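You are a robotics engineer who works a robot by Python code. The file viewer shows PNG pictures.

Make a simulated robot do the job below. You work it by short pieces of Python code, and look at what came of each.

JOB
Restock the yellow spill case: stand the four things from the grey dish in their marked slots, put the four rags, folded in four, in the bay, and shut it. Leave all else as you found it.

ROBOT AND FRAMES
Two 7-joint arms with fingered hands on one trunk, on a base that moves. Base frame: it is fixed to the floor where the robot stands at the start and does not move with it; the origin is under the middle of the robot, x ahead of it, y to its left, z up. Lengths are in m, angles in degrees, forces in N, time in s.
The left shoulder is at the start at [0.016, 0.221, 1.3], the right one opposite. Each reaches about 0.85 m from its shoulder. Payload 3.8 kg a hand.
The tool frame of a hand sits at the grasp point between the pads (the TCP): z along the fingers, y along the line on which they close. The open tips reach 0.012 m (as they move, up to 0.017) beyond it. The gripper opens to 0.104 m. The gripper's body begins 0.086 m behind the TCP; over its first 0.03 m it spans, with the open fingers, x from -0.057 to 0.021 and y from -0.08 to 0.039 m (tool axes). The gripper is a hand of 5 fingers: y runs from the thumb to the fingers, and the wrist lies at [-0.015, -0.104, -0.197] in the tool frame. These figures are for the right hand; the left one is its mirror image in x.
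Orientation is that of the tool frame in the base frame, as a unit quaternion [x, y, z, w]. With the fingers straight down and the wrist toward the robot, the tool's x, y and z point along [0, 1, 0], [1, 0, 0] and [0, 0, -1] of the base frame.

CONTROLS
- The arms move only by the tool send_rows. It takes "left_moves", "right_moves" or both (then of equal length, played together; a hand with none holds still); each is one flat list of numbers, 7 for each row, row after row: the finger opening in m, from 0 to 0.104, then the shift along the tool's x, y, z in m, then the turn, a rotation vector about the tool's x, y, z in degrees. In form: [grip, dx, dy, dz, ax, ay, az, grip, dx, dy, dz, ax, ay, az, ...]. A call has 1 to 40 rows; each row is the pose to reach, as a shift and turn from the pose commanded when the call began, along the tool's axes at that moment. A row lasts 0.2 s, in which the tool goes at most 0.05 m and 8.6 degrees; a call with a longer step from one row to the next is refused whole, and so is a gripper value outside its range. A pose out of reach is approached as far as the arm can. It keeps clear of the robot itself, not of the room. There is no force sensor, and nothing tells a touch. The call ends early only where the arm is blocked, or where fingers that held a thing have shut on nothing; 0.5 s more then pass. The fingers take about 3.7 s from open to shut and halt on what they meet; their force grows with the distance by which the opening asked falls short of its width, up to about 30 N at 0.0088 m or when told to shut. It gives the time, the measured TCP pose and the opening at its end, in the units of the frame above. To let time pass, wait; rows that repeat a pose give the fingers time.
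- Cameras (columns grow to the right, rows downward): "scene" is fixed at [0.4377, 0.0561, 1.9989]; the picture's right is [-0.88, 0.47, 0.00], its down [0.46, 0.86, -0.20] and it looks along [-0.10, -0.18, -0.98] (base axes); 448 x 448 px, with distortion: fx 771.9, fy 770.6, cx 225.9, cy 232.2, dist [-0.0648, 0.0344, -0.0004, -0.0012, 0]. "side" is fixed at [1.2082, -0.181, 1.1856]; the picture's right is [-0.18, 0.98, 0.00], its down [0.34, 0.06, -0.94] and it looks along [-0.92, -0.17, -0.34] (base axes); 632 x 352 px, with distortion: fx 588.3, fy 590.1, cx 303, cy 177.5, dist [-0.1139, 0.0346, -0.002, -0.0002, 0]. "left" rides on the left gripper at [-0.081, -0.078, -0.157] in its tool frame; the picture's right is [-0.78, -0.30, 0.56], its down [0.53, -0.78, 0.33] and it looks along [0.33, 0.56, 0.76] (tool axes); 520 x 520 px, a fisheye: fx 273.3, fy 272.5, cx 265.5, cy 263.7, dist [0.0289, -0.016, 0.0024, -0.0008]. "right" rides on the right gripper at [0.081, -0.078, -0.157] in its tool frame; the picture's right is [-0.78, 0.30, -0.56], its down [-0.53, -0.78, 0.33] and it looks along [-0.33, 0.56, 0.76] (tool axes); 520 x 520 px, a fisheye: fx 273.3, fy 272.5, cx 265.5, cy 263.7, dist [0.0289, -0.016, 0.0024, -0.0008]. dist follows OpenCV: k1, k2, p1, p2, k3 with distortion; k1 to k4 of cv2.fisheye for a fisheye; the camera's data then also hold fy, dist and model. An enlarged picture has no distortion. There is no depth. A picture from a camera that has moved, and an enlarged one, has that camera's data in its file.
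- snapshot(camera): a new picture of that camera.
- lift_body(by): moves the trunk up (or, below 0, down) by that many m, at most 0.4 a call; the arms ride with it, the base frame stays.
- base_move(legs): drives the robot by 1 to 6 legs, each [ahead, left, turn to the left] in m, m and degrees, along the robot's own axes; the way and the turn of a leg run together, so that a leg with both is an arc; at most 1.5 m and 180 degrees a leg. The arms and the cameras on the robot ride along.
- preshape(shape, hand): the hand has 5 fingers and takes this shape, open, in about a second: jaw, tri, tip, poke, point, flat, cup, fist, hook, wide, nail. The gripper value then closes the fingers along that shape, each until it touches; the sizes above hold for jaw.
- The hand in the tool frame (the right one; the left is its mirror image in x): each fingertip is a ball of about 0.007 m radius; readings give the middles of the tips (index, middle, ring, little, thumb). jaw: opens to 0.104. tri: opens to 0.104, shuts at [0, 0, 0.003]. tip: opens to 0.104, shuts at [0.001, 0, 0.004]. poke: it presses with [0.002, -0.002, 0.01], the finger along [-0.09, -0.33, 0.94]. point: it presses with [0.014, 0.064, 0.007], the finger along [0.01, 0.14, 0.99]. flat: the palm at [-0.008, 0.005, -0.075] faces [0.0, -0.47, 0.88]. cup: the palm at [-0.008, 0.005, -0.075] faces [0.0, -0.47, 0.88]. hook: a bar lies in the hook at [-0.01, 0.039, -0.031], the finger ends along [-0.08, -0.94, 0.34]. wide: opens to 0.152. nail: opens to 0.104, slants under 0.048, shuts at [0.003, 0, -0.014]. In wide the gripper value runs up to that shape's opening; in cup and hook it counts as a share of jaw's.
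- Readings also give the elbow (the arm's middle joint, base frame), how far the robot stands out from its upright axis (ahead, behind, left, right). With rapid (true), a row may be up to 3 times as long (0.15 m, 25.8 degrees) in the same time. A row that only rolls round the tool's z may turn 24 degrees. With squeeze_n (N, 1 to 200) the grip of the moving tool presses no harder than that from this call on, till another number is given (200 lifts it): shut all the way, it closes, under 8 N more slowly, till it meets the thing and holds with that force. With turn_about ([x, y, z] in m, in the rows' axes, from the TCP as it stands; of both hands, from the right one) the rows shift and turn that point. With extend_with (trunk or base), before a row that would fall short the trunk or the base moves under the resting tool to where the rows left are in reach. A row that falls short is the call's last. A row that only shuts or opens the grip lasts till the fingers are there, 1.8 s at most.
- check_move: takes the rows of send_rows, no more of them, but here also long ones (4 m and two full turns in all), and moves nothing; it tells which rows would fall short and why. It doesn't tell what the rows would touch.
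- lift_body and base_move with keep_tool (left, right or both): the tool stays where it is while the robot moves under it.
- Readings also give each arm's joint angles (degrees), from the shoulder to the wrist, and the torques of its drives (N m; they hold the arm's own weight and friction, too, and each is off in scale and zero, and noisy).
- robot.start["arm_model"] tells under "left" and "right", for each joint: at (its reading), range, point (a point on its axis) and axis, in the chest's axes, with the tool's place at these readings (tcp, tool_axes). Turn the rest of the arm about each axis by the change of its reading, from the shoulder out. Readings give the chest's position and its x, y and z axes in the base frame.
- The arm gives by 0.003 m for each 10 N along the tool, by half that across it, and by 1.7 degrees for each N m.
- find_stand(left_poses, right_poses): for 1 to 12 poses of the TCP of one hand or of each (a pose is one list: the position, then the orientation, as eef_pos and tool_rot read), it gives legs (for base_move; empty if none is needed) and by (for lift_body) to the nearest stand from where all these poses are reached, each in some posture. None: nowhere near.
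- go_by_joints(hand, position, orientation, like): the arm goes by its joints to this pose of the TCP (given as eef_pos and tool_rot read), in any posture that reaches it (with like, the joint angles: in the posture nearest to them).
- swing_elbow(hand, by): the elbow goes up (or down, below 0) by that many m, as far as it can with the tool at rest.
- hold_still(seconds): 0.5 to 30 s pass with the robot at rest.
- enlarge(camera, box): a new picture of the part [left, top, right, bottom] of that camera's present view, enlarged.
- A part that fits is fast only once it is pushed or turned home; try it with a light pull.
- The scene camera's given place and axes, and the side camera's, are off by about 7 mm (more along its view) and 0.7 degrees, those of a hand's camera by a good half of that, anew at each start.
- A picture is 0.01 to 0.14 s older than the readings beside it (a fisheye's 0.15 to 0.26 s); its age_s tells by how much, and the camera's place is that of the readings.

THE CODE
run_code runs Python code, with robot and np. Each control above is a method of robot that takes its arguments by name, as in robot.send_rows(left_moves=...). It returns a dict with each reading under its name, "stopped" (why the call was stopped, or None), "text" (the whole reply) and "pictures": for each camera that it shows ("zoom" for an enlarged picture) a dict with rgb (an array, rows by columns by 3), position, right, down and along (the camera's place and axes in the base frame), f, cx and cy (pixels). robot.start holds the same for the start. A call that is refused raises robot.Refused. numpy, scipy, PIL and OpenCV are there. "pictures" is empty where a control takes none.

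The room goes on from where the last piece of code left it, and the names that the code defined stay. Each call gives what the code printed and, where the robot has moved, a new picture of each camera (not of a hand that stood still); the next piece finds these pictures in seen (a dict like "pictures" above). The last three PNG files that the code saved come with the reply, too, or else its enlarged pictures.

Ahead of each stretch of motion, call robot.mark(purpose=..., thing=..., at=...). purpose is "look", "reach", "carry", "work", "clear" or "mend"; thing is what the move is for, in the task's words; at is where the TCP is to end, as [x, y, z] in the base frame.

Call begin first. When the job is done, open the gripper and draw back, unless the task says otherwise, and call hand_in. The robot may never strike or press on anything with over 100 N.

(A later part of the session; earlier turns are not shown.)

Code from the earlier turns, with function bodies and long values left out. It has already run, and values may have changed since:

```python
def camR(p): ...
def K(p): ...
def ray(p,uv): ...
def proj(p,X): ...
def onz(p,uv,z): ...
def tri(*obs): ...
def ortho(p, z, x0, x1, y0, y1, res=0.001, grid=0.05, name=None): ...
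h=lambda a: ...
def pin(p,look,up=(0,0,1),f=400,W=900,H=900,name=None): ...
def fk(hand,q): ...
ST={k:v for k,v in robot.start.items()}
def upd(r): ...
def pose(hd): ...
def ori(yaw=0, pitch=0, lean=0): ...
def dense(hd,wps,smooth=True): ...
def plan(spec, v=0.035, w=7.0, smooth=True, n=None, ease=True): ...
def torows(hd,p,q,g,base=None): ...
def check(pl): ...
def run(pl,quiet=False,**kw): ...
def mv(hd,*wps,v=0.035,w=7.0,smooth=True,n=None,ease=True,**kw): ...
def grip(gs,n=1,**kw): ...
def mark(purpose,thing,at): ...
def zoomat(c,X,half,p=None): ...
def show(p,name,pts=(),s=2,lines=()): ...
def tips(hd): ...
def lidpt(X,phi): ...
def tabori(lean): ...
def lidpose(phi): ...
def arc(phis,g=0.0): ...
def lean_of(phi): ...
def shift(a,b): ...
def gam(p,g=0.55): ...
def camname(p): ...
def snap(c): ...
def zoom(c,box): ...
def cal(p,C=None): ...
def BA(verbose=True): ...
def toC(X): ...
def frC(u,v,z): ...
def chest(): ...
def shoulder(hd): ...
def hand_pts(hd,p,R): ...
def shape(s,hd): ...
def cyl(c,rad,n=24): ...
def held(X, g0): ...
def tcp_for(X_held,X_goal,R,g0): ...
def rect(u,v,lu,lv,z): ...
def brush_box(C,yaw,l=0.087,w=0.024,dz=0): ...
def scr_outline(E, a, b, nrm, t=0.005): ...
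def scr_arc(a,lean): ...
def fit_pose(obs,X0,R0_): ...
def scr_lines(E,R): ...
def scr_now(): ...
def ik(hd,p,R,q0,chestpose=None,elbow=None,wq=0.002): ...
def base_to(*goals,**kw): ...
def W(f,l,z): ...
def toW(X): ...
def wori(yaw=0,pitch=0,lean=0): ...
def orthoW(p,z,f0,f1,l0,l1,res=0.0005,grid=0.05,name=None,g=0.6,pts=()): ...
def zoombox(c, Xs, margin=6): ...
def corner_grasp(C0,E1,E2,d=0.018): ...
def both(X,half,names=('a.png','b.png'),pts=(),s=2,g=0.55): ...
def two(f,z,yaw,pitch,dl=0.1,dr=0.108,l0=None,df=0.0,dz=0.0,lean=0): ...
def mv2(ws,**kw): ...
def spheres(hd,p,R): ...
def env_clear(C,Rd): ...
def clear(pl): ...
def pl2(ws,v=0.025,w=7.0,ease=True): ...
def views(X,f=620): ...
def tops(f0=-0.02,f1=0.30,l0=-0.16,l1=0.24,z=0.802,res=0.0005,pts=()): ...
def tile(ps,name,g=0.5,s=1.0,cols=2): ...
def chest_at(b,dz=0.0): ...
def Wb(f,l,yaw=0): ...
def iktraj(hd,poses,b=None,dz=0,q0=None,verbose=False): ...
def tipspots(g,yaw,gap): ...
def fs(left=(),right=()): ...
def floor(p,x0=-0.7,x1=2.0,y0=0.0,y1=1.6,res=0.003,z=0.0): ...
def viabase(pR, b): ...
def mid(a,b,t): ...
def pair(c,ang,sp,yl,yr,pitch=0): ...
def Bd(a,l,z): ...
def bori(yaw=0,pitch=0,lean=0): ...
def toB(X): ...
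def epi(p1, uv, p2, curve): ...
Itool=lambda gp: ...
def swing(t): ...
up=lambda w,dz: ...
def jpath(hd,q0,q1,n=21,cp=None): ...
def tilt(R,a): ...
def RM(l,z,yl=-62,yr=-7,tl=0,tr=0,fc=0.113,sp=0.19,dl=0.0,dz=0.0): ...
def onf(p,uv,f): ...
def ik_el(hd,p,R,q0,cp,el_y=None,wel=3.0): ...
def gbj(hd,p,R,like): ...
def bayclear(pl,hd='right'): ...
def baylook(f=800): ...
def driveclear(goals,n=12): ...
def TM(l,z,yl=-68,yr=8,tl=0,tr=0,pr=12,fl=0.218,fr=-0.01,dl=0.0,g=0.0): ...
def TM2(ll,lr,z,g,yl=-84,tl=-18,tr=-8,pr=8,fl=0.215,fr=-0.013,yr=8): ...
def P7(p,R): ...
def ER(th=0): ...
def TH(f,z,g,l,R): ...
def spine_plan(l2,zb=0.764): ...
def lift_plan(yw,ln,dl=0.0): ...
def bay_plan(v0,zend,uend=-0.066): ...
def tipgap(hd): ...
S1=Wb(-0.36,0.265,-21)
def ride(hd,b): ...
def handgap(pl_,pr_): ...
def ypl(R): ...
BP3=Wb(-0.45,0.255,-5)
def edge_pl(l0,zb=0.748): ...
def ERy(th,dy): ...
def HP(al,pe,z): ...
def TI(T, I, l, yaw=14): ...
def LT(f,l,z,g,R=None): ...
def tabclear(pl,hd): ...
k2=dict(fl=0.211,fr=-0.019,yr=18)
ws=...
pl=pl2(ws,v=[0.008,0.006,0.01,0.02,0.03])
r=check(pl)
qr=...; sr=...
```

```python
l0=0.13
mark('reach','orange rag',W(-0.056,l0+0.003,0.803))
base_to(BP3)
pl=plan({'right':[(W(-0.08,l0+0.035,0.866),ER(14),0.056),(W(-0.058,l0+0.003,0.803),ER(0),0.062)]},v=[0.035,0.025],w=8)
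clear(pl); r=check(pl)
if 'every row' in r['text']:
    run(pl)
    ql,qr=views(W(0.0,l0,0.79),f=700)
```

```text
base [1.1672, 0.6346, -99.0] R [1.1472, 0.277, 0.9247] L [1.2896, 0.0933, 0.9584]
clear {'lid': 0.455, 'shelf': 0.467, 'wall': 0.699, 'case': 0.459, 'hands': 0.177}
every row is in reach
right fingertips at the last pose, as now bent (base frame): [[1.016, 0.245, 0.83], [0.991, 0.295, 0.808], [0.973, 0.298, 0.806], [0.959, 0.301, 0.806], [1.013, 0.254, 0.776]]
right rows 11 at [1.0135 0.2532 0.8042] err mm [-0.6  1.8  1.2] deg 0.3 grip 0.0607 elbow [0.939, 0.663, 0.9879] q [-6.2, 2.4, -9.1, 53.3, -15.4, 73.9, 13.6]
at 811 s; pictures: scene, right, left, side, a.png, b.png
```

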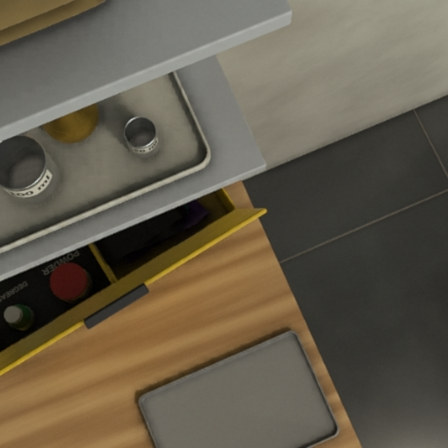

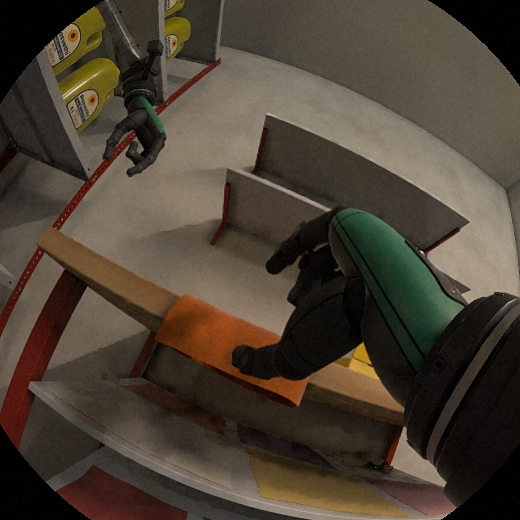

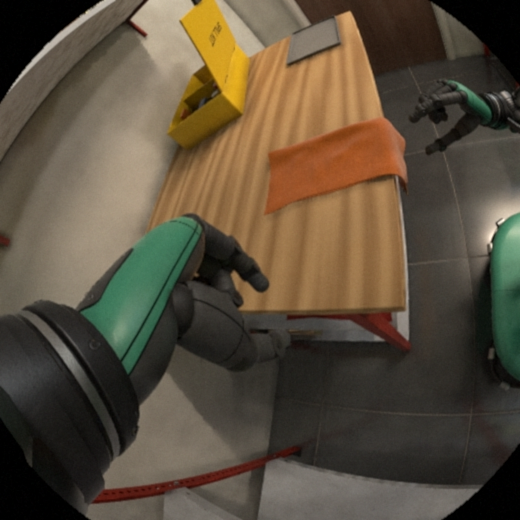

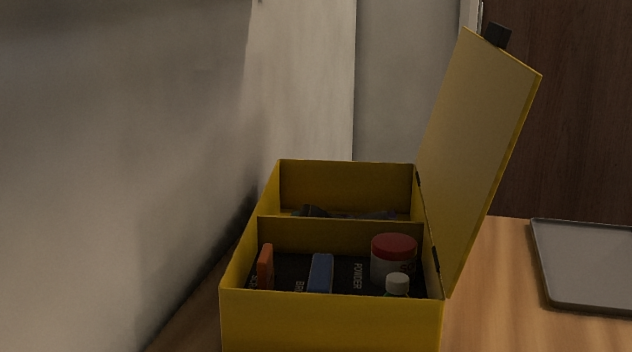

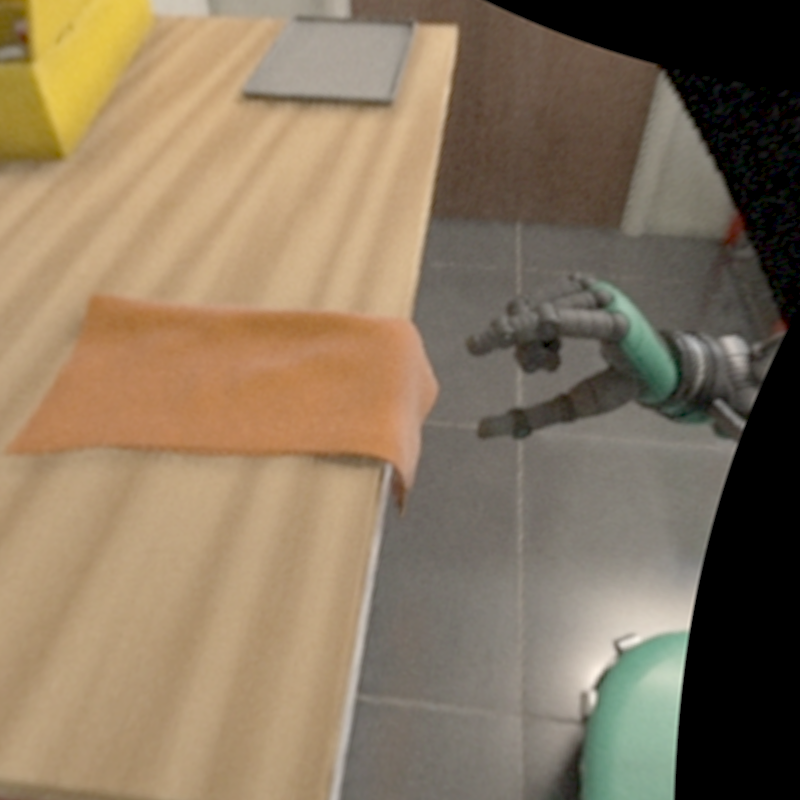

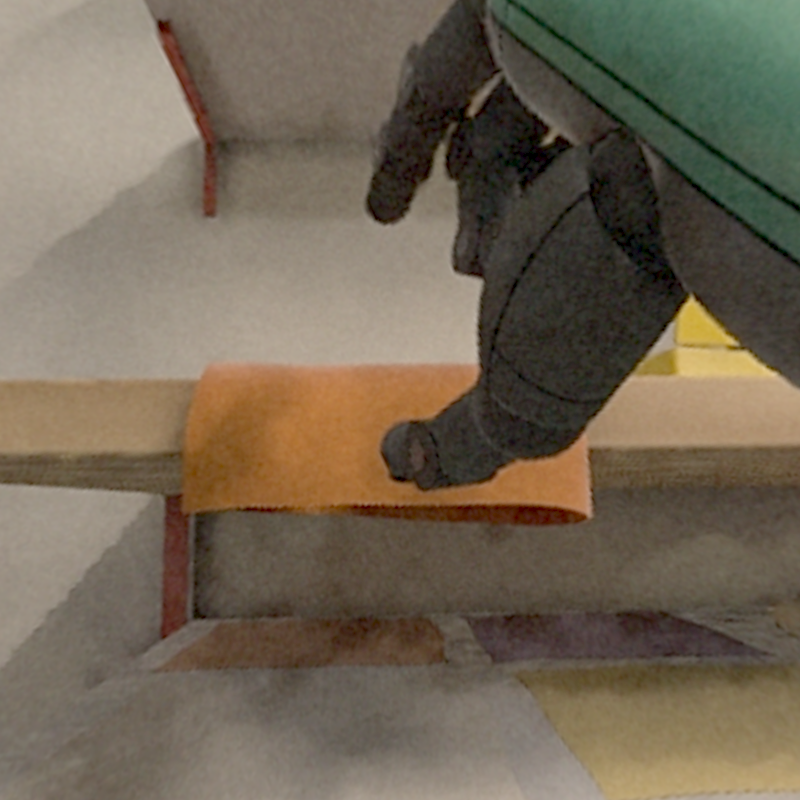

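```python
for uv in ((187,511),(300,507),(400,507),(400,517),(500,522),(590,515),(150,455),(150,381)):
    print(uv,[toW(onf(qr,uv,f)).round(3) for f in (-0.02,-0.008,0.002)])
print(toW(tri((ql,(402,514)),(qr,(187,511)))[0]) if isinstance(tri((ql,(402,514)),(qr,(187,511))),tuple) else toW(tri((ql,(402,514)),(qr,(187,511)))))
pl=edge_pl(l0); clear(pl); r=check(pl)
```

```text
(187, 511) [array([-0.02 ,  0.198,  0.751]), array([-0.008,  0.201,  0.751]), array([0.002, 0.204, 0.751])]
(300, 507) [array([-0.02 ,  0.163,  0.752]), array([-0.008,  0.164,  0.752]), array([0.002, 0.165, 0.752])]
(400, 507) [array([-0.02 ,  0.131,  0.752]), array([-0.008,  0.13 ,  0.752]), array([0.002, 0.13 , 0.752])]
(400, 517) [array([-0.02 ,  0.131,  0.749]), array([-0.008,  0.13 ,  0.749]), array([0.002, 0.13 , 0.749])]
(500, 522) [array([-0.02 ,  0.099,  0.747]), array([-0.008,  0.096,  0.747]), array([0.002, 0.095, 0.747])]
(590, 515) [array([-0.02 ,  0.069,  0.75 ]), array([-0.008,  0.066,  0.75 ]), array([0.002, 0.062, 0.75 ])]
(150, 455) [array([-0.02 ,  0.211,  0.768]), array([-0.008,  0.214,  0.769]), array([0.002, 0.217, 0.77 ])]
(150, 381) [array([-0.02 ,  0.212,  0.792]), array([-0.008,  0.216,  0.795]), array([0.002, 0.219, 0.796])]
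[-0.0092  0.1983  0.7526]
clear {'lid': 0.399, 'shelf': 0.53, 'wall': 0.635, 'case': 0.4, 'hands': 0.287}
every row is in reach
right fingertips at the last pose, as now bent (base frame): [[1.011, 0.189, 0.866], [0.985, 0.241, 0.834], [0.966, 0.244, 0.832], [0.953, 0.247, 0.832], [1.006, 0.203, 0.791]]
at 811 s; pictures: scene, side
```

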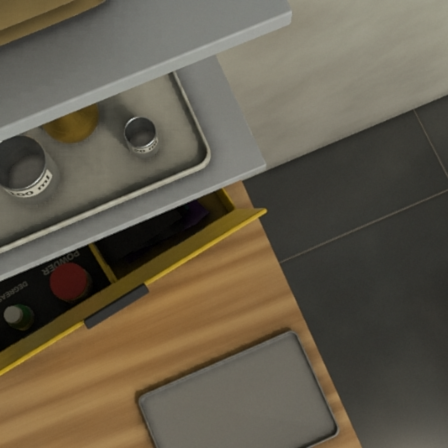

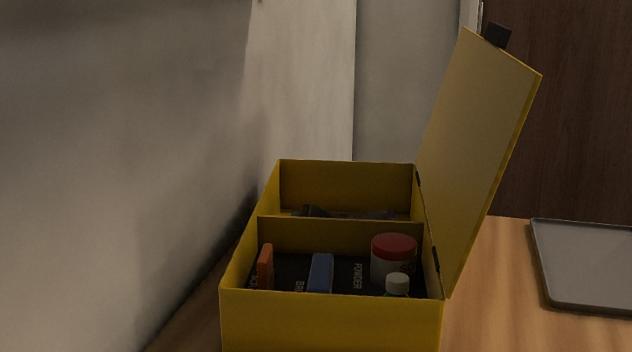

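```python
R0=ER(); zb=0.737; l0=0.128
wp=[TH(-0.042,zb,0.076,l0,R0),TH(-0.005,zb,0.076,l0,R0),TH(0.008,zb+0.002,0.075,l0,R0),TH(0.009,0.757,0.062,l0,R0),TH(-0.006,0.763,0.056,l0,R0),TH(-0.018,0.774,0.047,l0,R0),TH(-0.024,0.79,0.035,l0,R0),TH(-0.022,0.801,0.027,l0,R0),TH(-0.017,0.807,0.024,l0,R0),TH(-0.011,0.81,0.022,l0,R0)]
pl=plan({'right':wp},v=[0.018,0.014,0.008,0.007,0.007,0.007,0.007,0.007,0.006,0.006])
clear(pl); r=check(pl)
if 'every row' in r['text']:
    mark('reach','orange rag',wp[-1][0])
    run(pl)
    ql,qr=views(W(-0.01,l0,0.81),f=900)
```

```text
clear {'lid': 0.396, 'shelf': 0.535, 'wall': 0.631, 'case': 0.396, 'hands': 0.292}
right hand would fall short: row 6, 7 (row 6: the arm is stretched; short by 0.006 m and 0.0 degrees; another posture of the arm reaches the last pose; with extend_with the robot looks for a place from which the rows are in reach)
right fingertips at the last pose, as now bent (base frame): [[1.009, 0.195, 0.865], [0.984, 0.247, 0.833], [0.965, 0.25, 0.831], [0.951, 0.253, 0.831], [1.004, 0.209, 0.79]]
at 811 s; pictures: scene, side
```

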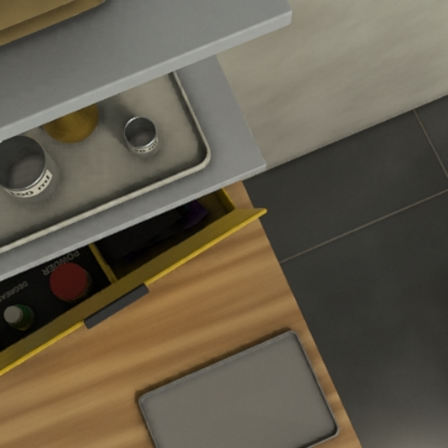

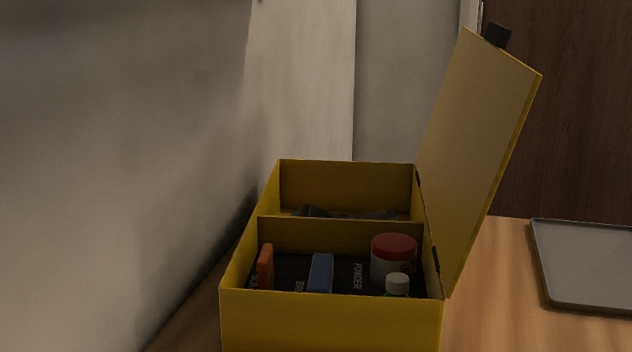

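```python
wp=[TH(-0.042,zb,0.076,l0,ER(3)),TH(-0.005,zb,0.076,l0,ER(5)),TH(0.008,zb+0.002,0.075,l0,ER(5)),TH(0.009,0.757,0.062,l0,ER(2)),TH(-0.006,0.763,0.056,l0,R0),TH(-0.018,0.774,0.047,l0,R0),TH(-0.024,0.79,0.035,l0,R0),TH(-0.022,0.801,0.027,l0,R0),TH(-0.017,0.807,0.024,l0,R0),TH(-0.011,0.81,0.022,l0,R0)]
pl=plan({'right':wp},v=[0.018,0.014,0.008,0.007,0.007,0.007,0.007,0.007,0.006,0.006])
clear(pl); r=check(pl)
if 'every row' in r['text']:
    mark('reach','orange rag',wp[-1][0])
    run(pl)
    ql,qr=views(W(-0.01,l0,0.81),f=900)
```

```text
clear {'lid': 0.392, 'shelf': 0.535, 'wall': 0.628, 'case': 0.39, 'hands': 0.292}
every row is in reach
right fingertips at the last pose, as now bent (base frame): [[1.009, 0.195, 0.865], [0.984, 0.247, 0.833], [0.965, 0.25, 0.831], [0.951, 0.253, 0.831], [1.004, 0.209, 0.79]]
right rows 19 at [1.0054 0.2055 0.8285] err mm [-0.  -0.  -0.4] deg 0.3 grip 0.0242 elbow [0.9319, 0.6419, 0.9879] q [-2.1, 3.1, -9.7, 55.9, -15.2, 67.5, 15.9]
at 816 s; pictures: scene, right, side, a.png, b.png
```

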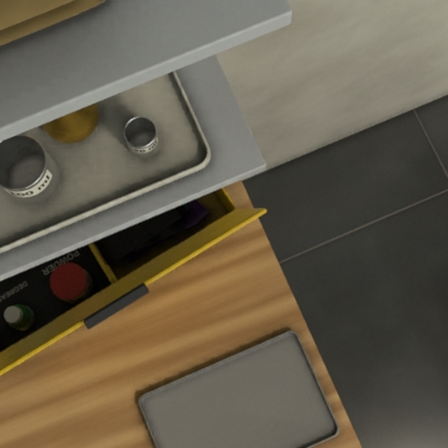

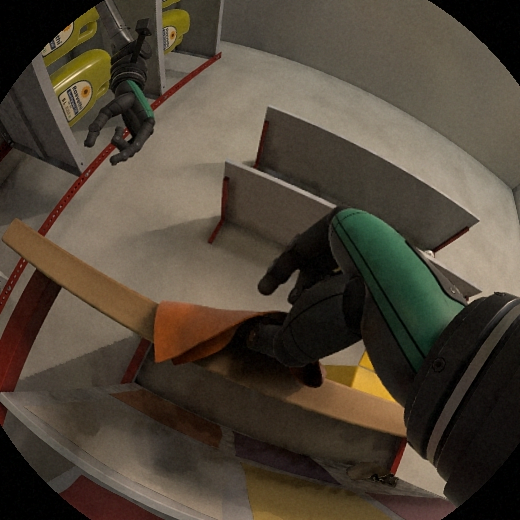

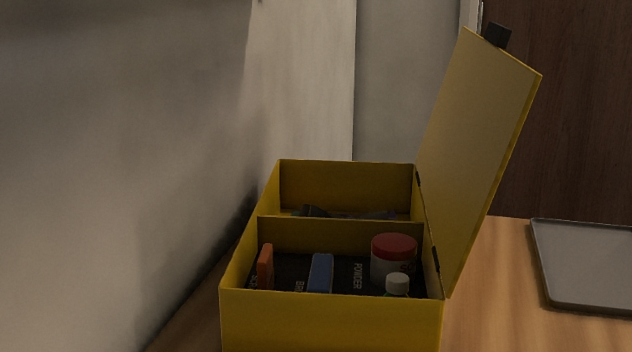

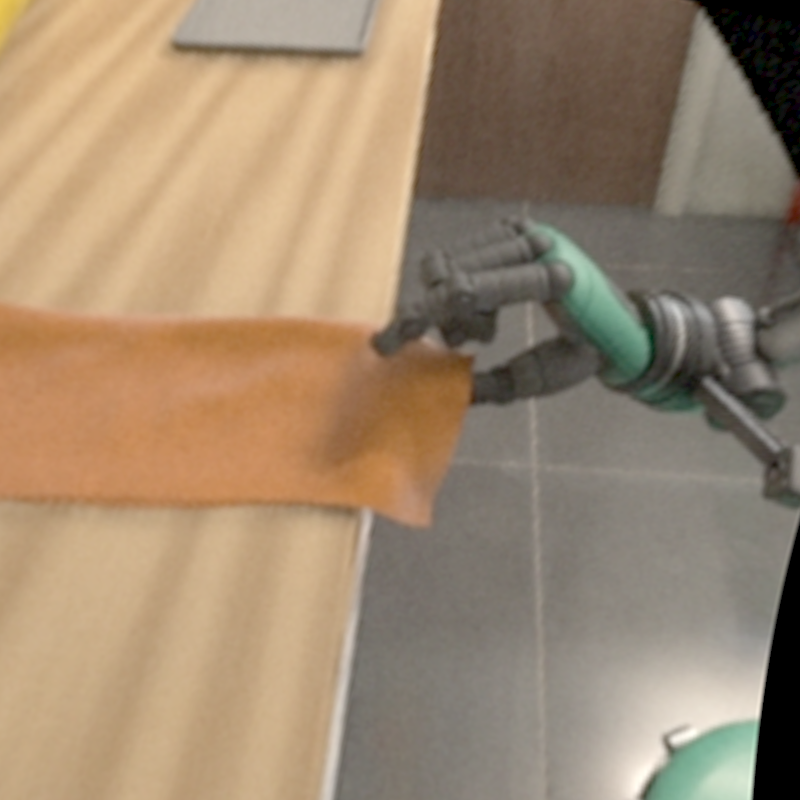

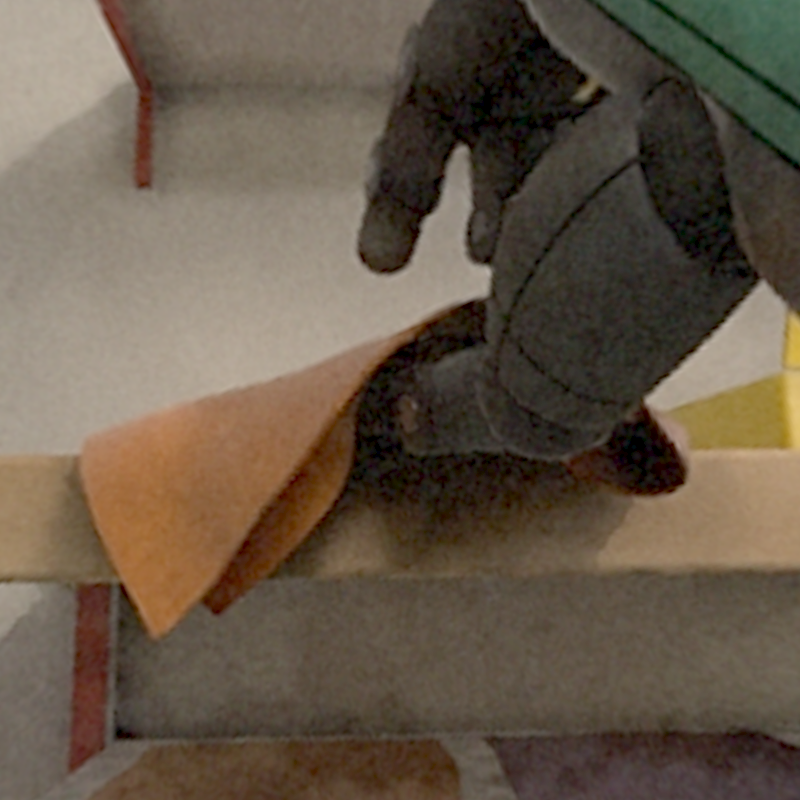

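```python
z=cal(zoomat('right',W(-0.02,l0,0.812),45)); show(gam(z,0.4),'a.png',s=2)
z=cal(zoomat('left',W(-0.02,l0,0.812),45)); show(gam(z,0.6),'b.png',s=2)
```

```text
at 816 s; pictures: a.png, b.png
```

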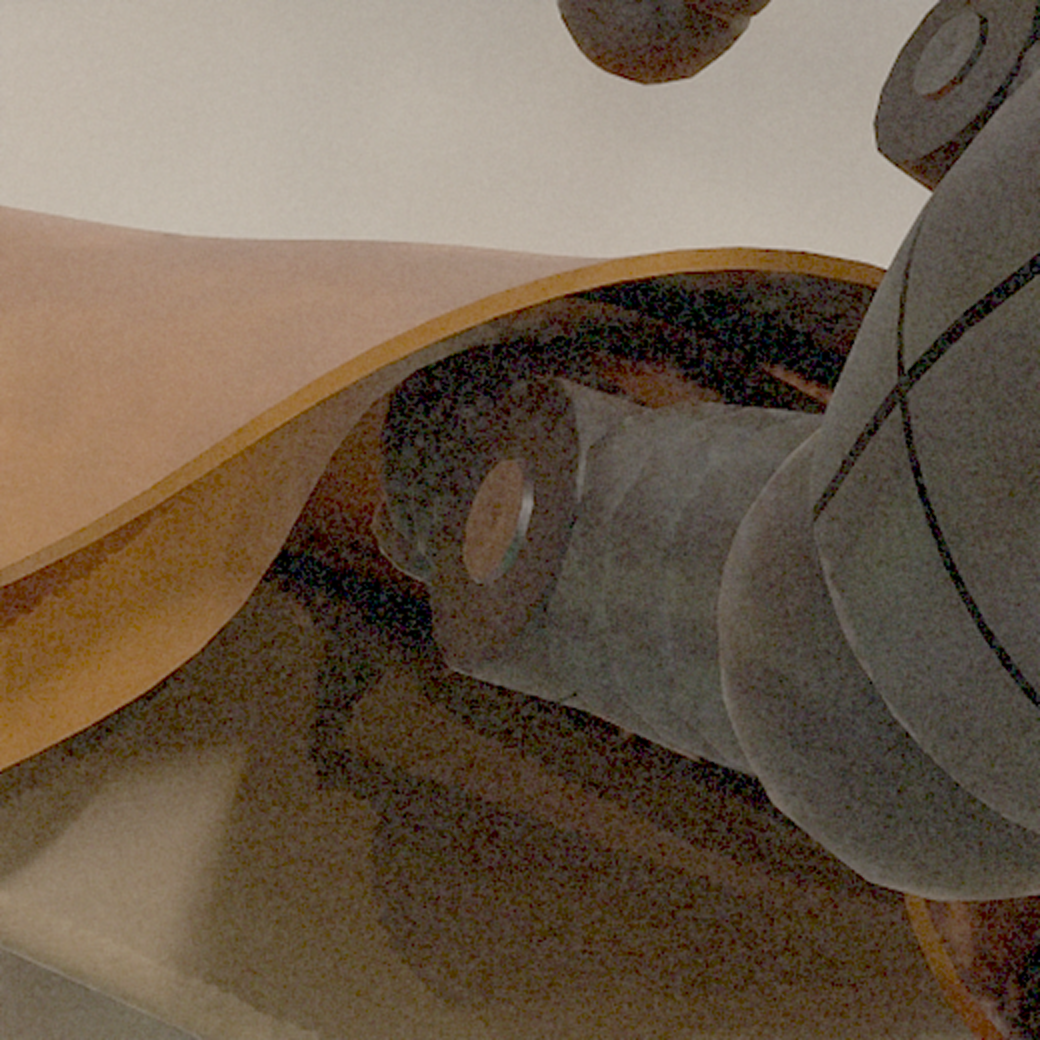

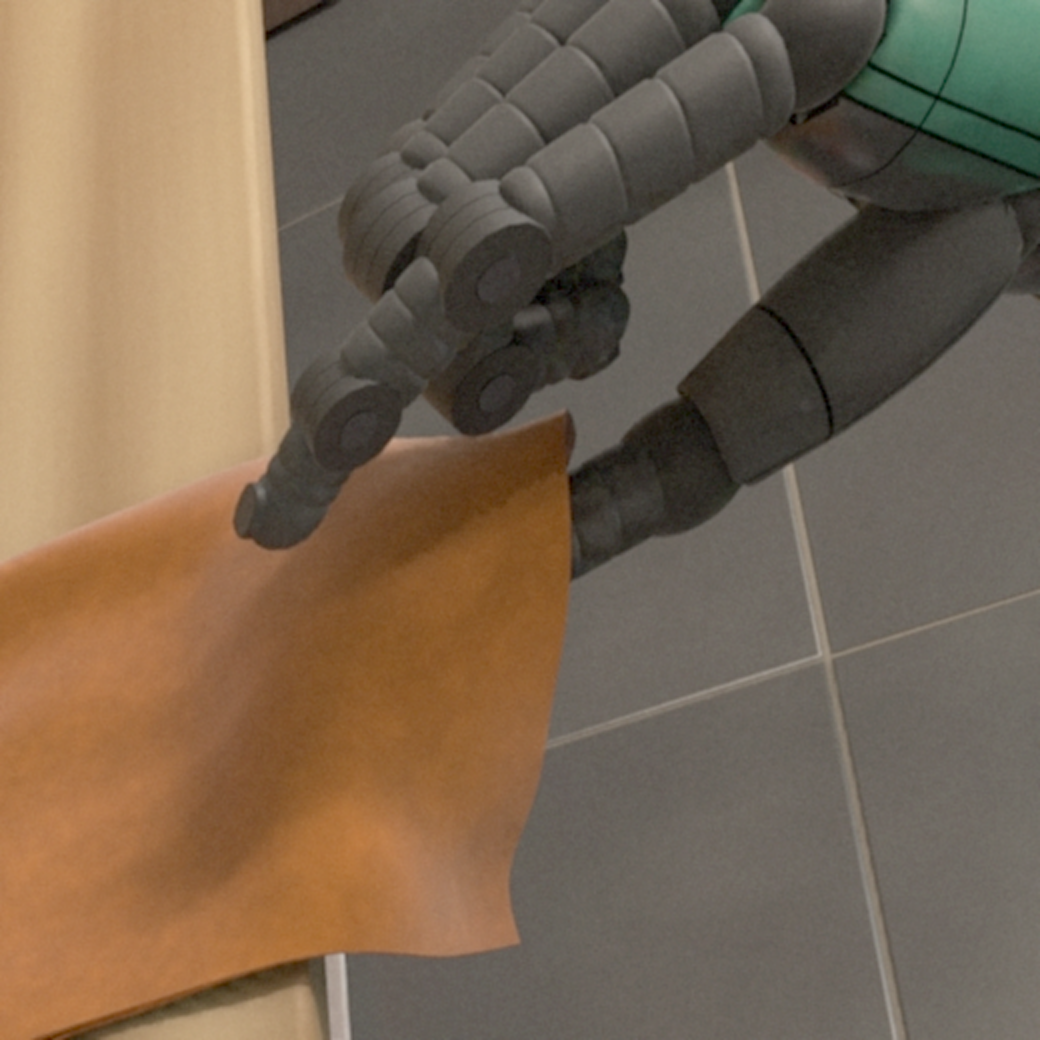

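```python
mark('work','orange rag',W(-0.085,l0,0.925))
grip({'right':0.0},squeeze_n=8)
print('gap',tipgap('right'),toW(pose('right')[0]))
z=cal(zoomat('right',W(-0.02,l0,0.82),60)); show(gam(z,0.4),'c.png',s=1.5)
pl=plan({'right':[(W(-0.05,l0,0.862),ER(12),0.0),(W(-0.085,l0,0.925),ER(45),0.0)]},v=[0.016,0.02],w=7)
clear(pl); r=check(pl)
```

```text
{'right': 0.0}
gap 0.0127 [-0.0115  0.1277  0.8282]
clear {'lid': 0.41, 'shelf': 0.493, 'wall': 0.659, 'case': 0.419, 'hands': 0.285}
every row is in reach
right fingertips at the last pose, as now bent (base frame): [[1.015, 0.272, 0.925], [0.985, 0.31, 0.962], [0.967, 0.313, 0.962], [0.955, 0.315, 0.962], [1.013, 0.282, 0.917]]
at 818 s; pictures: scene, right, side, c.png
```

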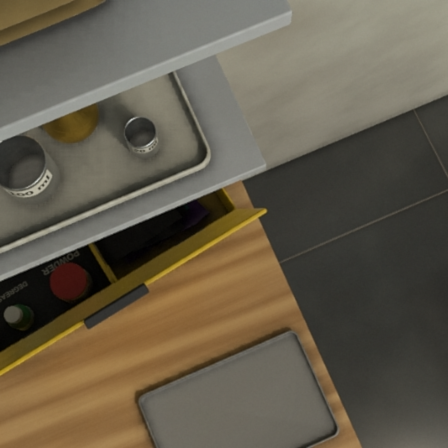

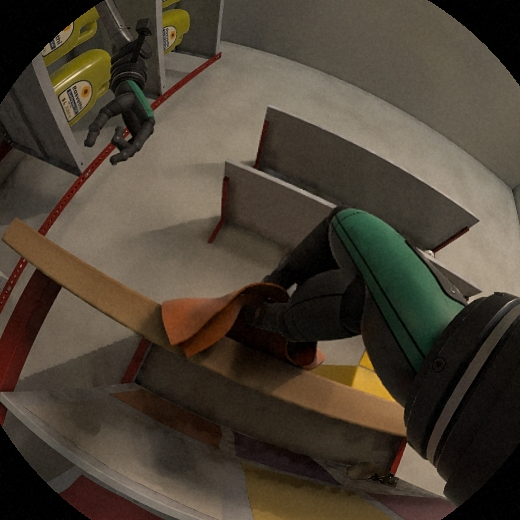

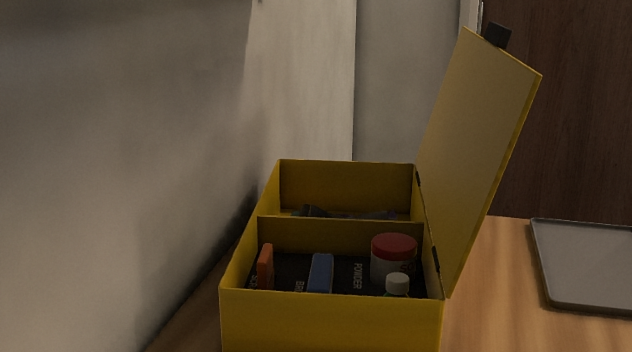

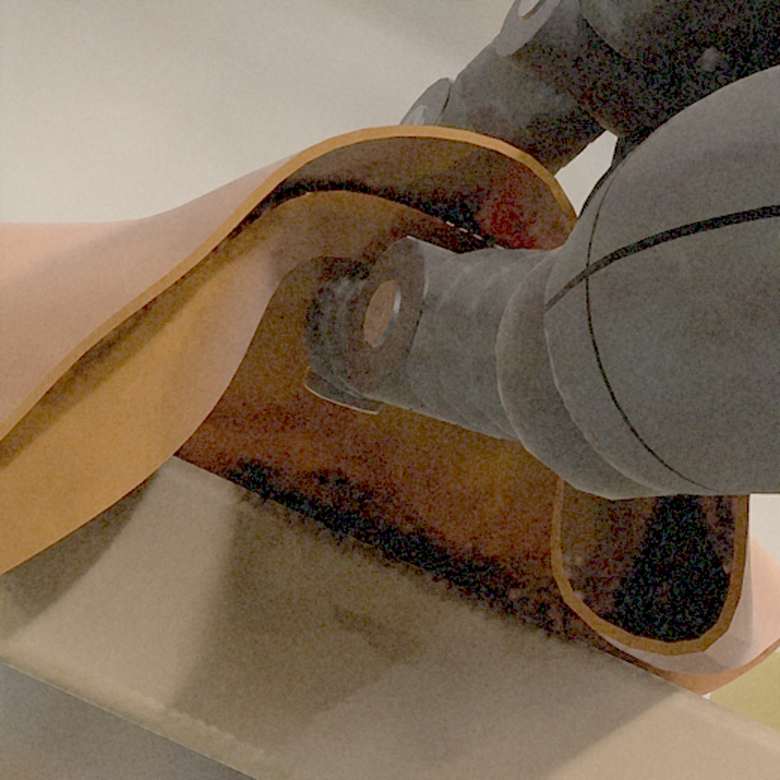

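```python
run(pl)
print('gap',tipgap('right'))
sl=cal(snap('left')); orthoW(sl,0.802,-0.10,0.22,0.0,0.28,res=0.0005,grid=0.02,name='c.png')
ql,qr=views(W(-0.01,l0,0.85),f=800)
```

```text
right rows 9 at [1.011  0.2788 0.9249] err mm [-0.1  0.1 -0.1] deg 0.3 grip 0.0 elbow [0.8298, 0.7809, 1.0439] q [-29.7, 28.7, -15.2, 128.4, 1.1, -14.8, 30.1]
gap 0.0127
at 821 s; pictures: scene, right, side, c.png, a.png, b.png
```

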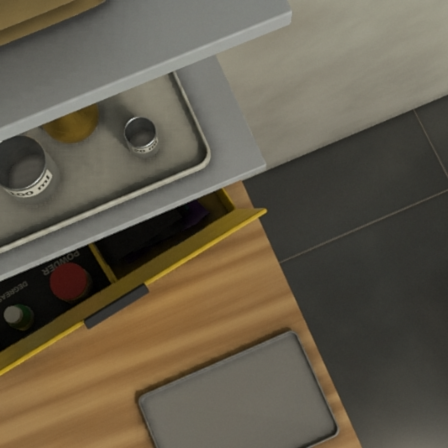

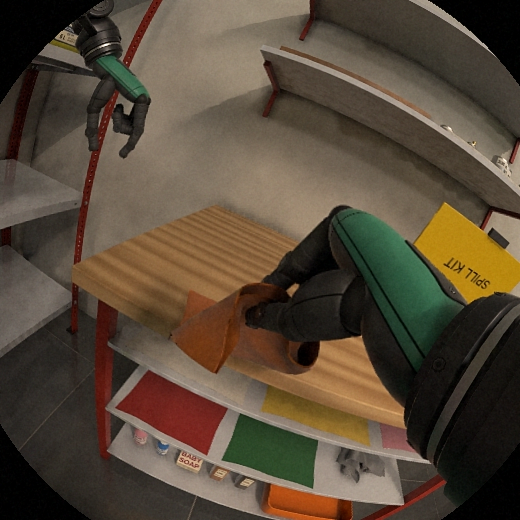

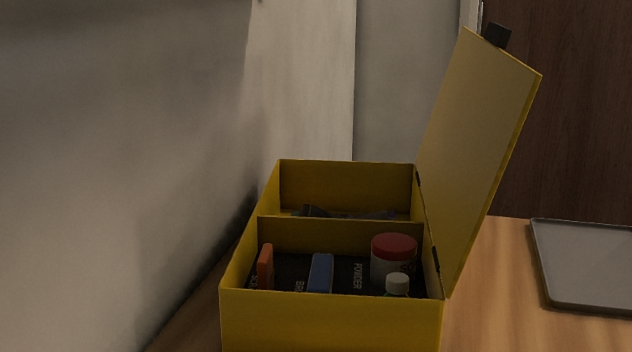

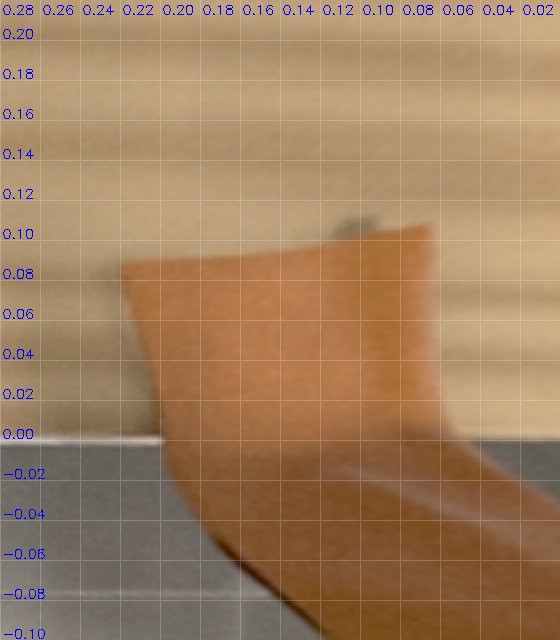

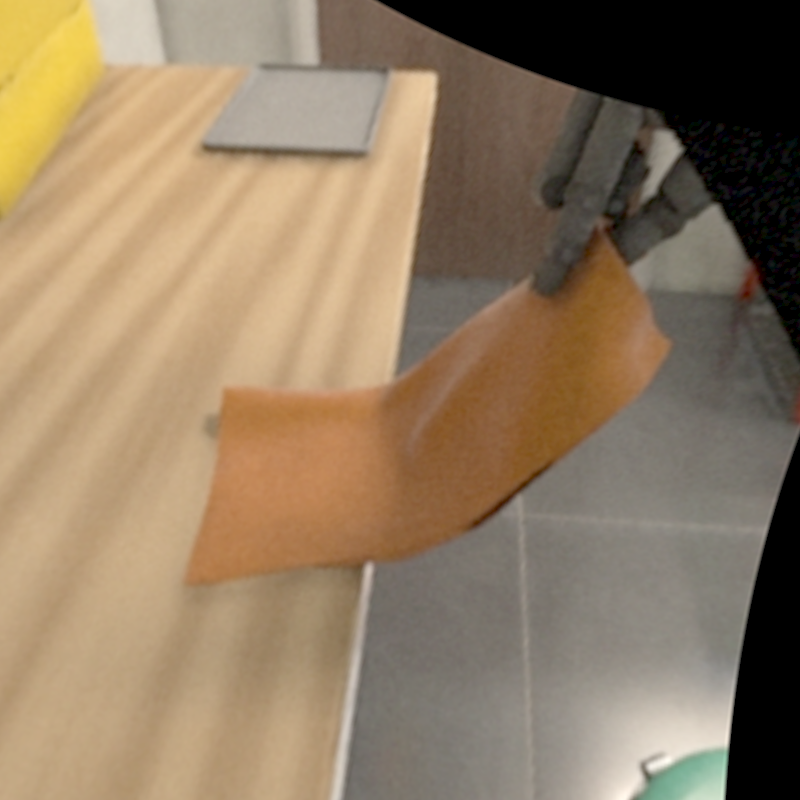

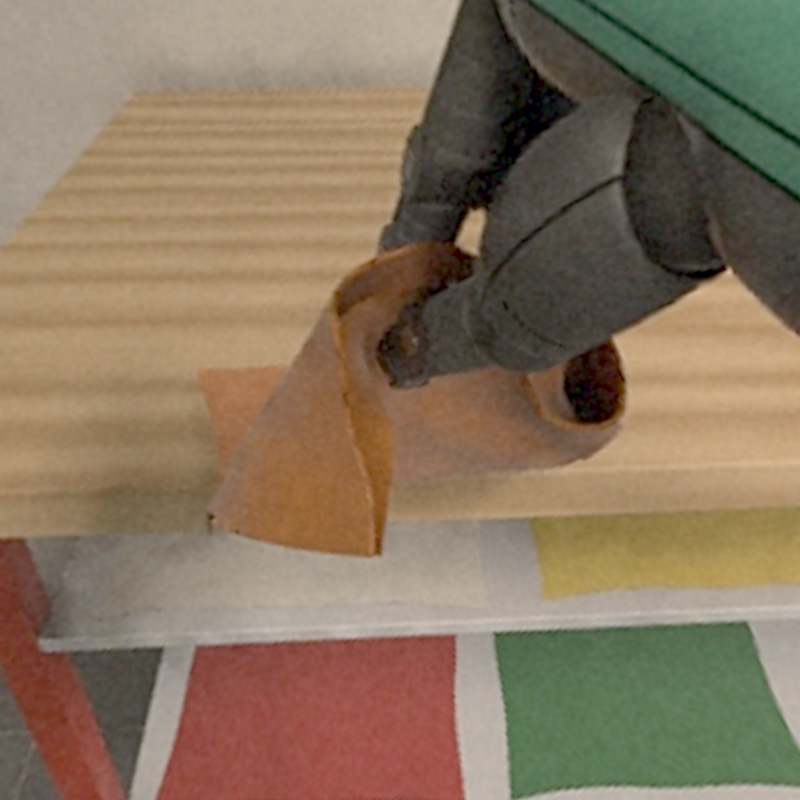

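```python
print(toW(tri((ql,(670,345)),(qr,(380,552)))))
pl=plan({'right':[(W(-0.045,l0,0.934),ERy(68,1),0.0),(W(0.003,l0+0.002,0.917),ERy(92,2),0.0)]},v=0.016,w=6)
clear(pl); r=check(pl)
if 'every row' in r['text']:
    mark('work','orange rag',W(0.064,l0,0.846))
    run(pl)
    sl=cal(snap('left')); orthoW(sl,0.802,-0.10,0.22,0.0,0.28,res=0.0005,grid=0.02,name='c.png')
    ql,qr=views(W(0.01,l0,0.85),f=800)
```

```text
Traceback (most recent call last):
  File "code343", line 1, in <module>
    print(toW(tri((ql,(670,345)),(qr,(380,552)))))
          ~~~^^^^^^^^^^^^^^^^^^^^^^^^^^^^^^^^^^^^
  File "code62", line 6, in toW
    def toW(X): X=np.array(X)-WO; return np.stack([X@wf,X@wl,X[...,2]],-1).round(4)
                  ~~~~~~~~^^^
ValueError: setting an array element with a sequence. The requested array has an inhomogeneous shape after 1 dimensions. The detected shape was (2,) + inhomogeneous part.
at 821 s; pictures: none, as the robot has not moved
```

```python
t=tri((ql,(670,345)),(qr,(380,552))); print(toW(t[0]),t[1])
pl=plan({'right':[(W(-0.045,l0,0.934),ERy(68,1),0.0),(W(0.003,l0+0.002,0.917),ERy(92,2),0.0)]},v=0.016,w=6)
clear(pl); r=check(pl)
if 'every row' in r['text']:
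    mark('work','orange rag',W(0.064,l0,0.846))
    run(pl)
    sl=cal(snap('left')); orthoW(sl,0.802,-0.10,0.22,0.0,0.28,res=0.0005,grid=0.02,name='c.png')
    ql,qr=views(W(0.01,l0,0.85),f=800)
```

```text
[-0.1386  0.1379  0.9001] [0.0004 0.0004]
clear {'lid': 0.314, 'shelf': 0.373, 'wall': 0.586, 'case': 0.345, 'hands': 0.242}
every row is in reach
right fingertips at the last pose, as now bent (base frame): [[1.011, 0.187, 0.912], [0.977, 0.183, 0.968], [0.959, 0.183, 0.968], [0.946, 0.183, 0.969], [1.009, 0.199, 0.914]]
right rows 9 at [1.0078 0.1912 0.9172] err mm [1.2 0.5 0.2] deg 0.3 grip 0.0 elbow [0.801, 0.5578, 1.042] q [21.6, 28.5, -28.6, 103.9, 42.4, -74.0, 31.8]
at 824 s; pictures: scene, right, side, c.png, a.png, b.png
```

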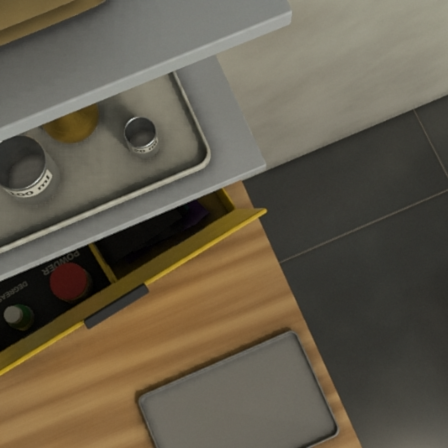

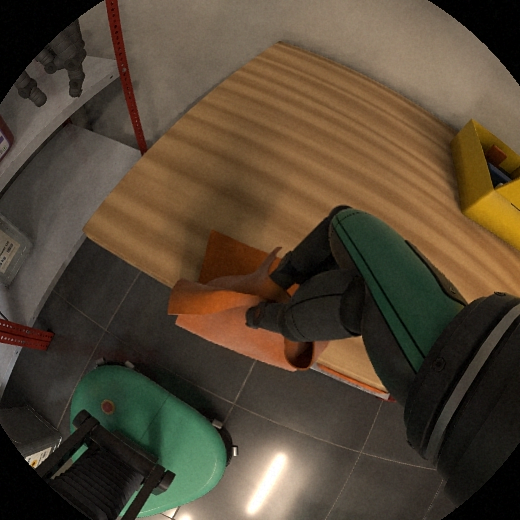

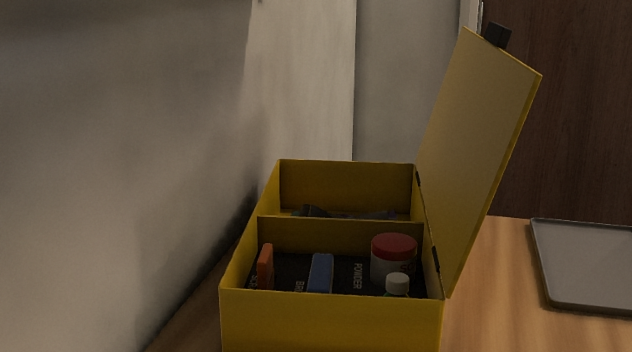

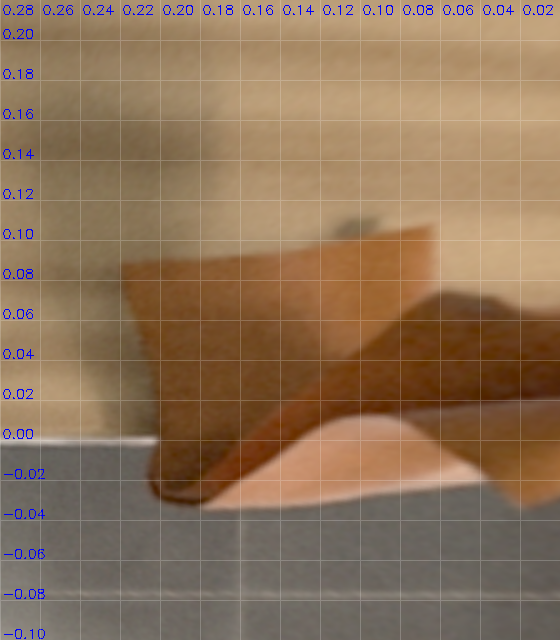

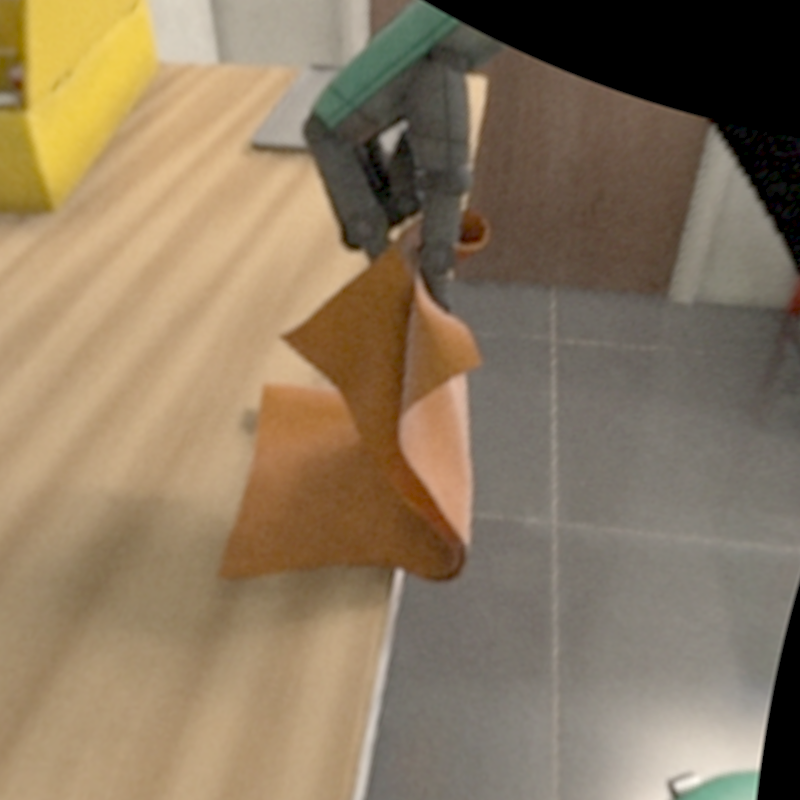

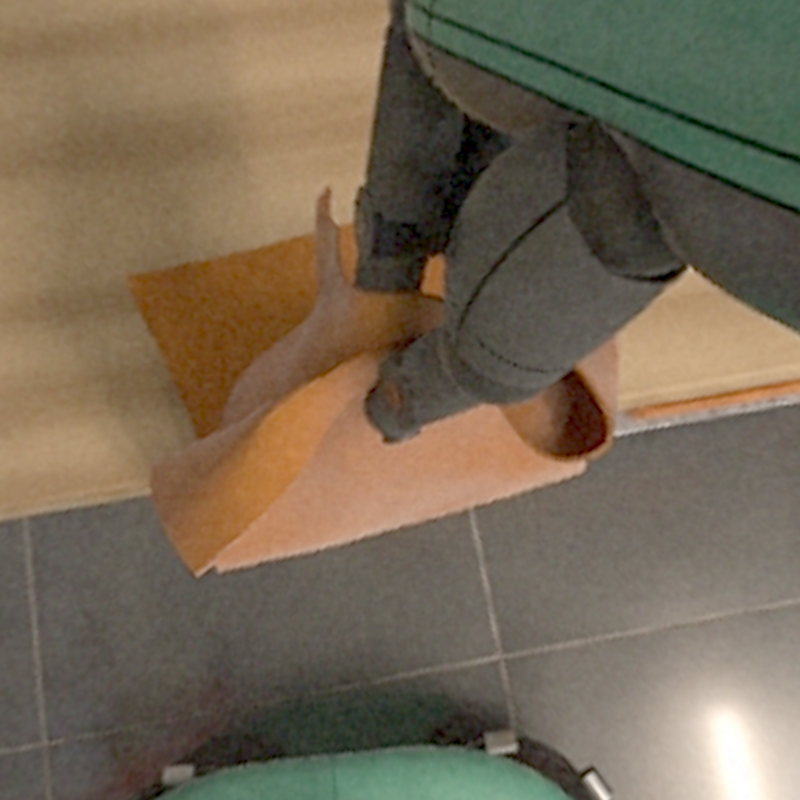

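```python
for a,b in (((283,338),(326,187)),((481,362),(198,574)),((220,578),(129,278))):
    t=tri((ql,a),(qr,b)); print(toW(t[0]),t[1])
zl,zr=both(W(0.01,0.15,0.895),62)
```

```text
[0.0671 0.1393 0.8922] [0.0001 0.0001]
[-0.0345  0.1834  0.9193] [0.0023 0.0023]
[0.0864 0.2229 0.8065] [0.0013 0.0013]
at 825 s; pictures: a.png, b.png
```

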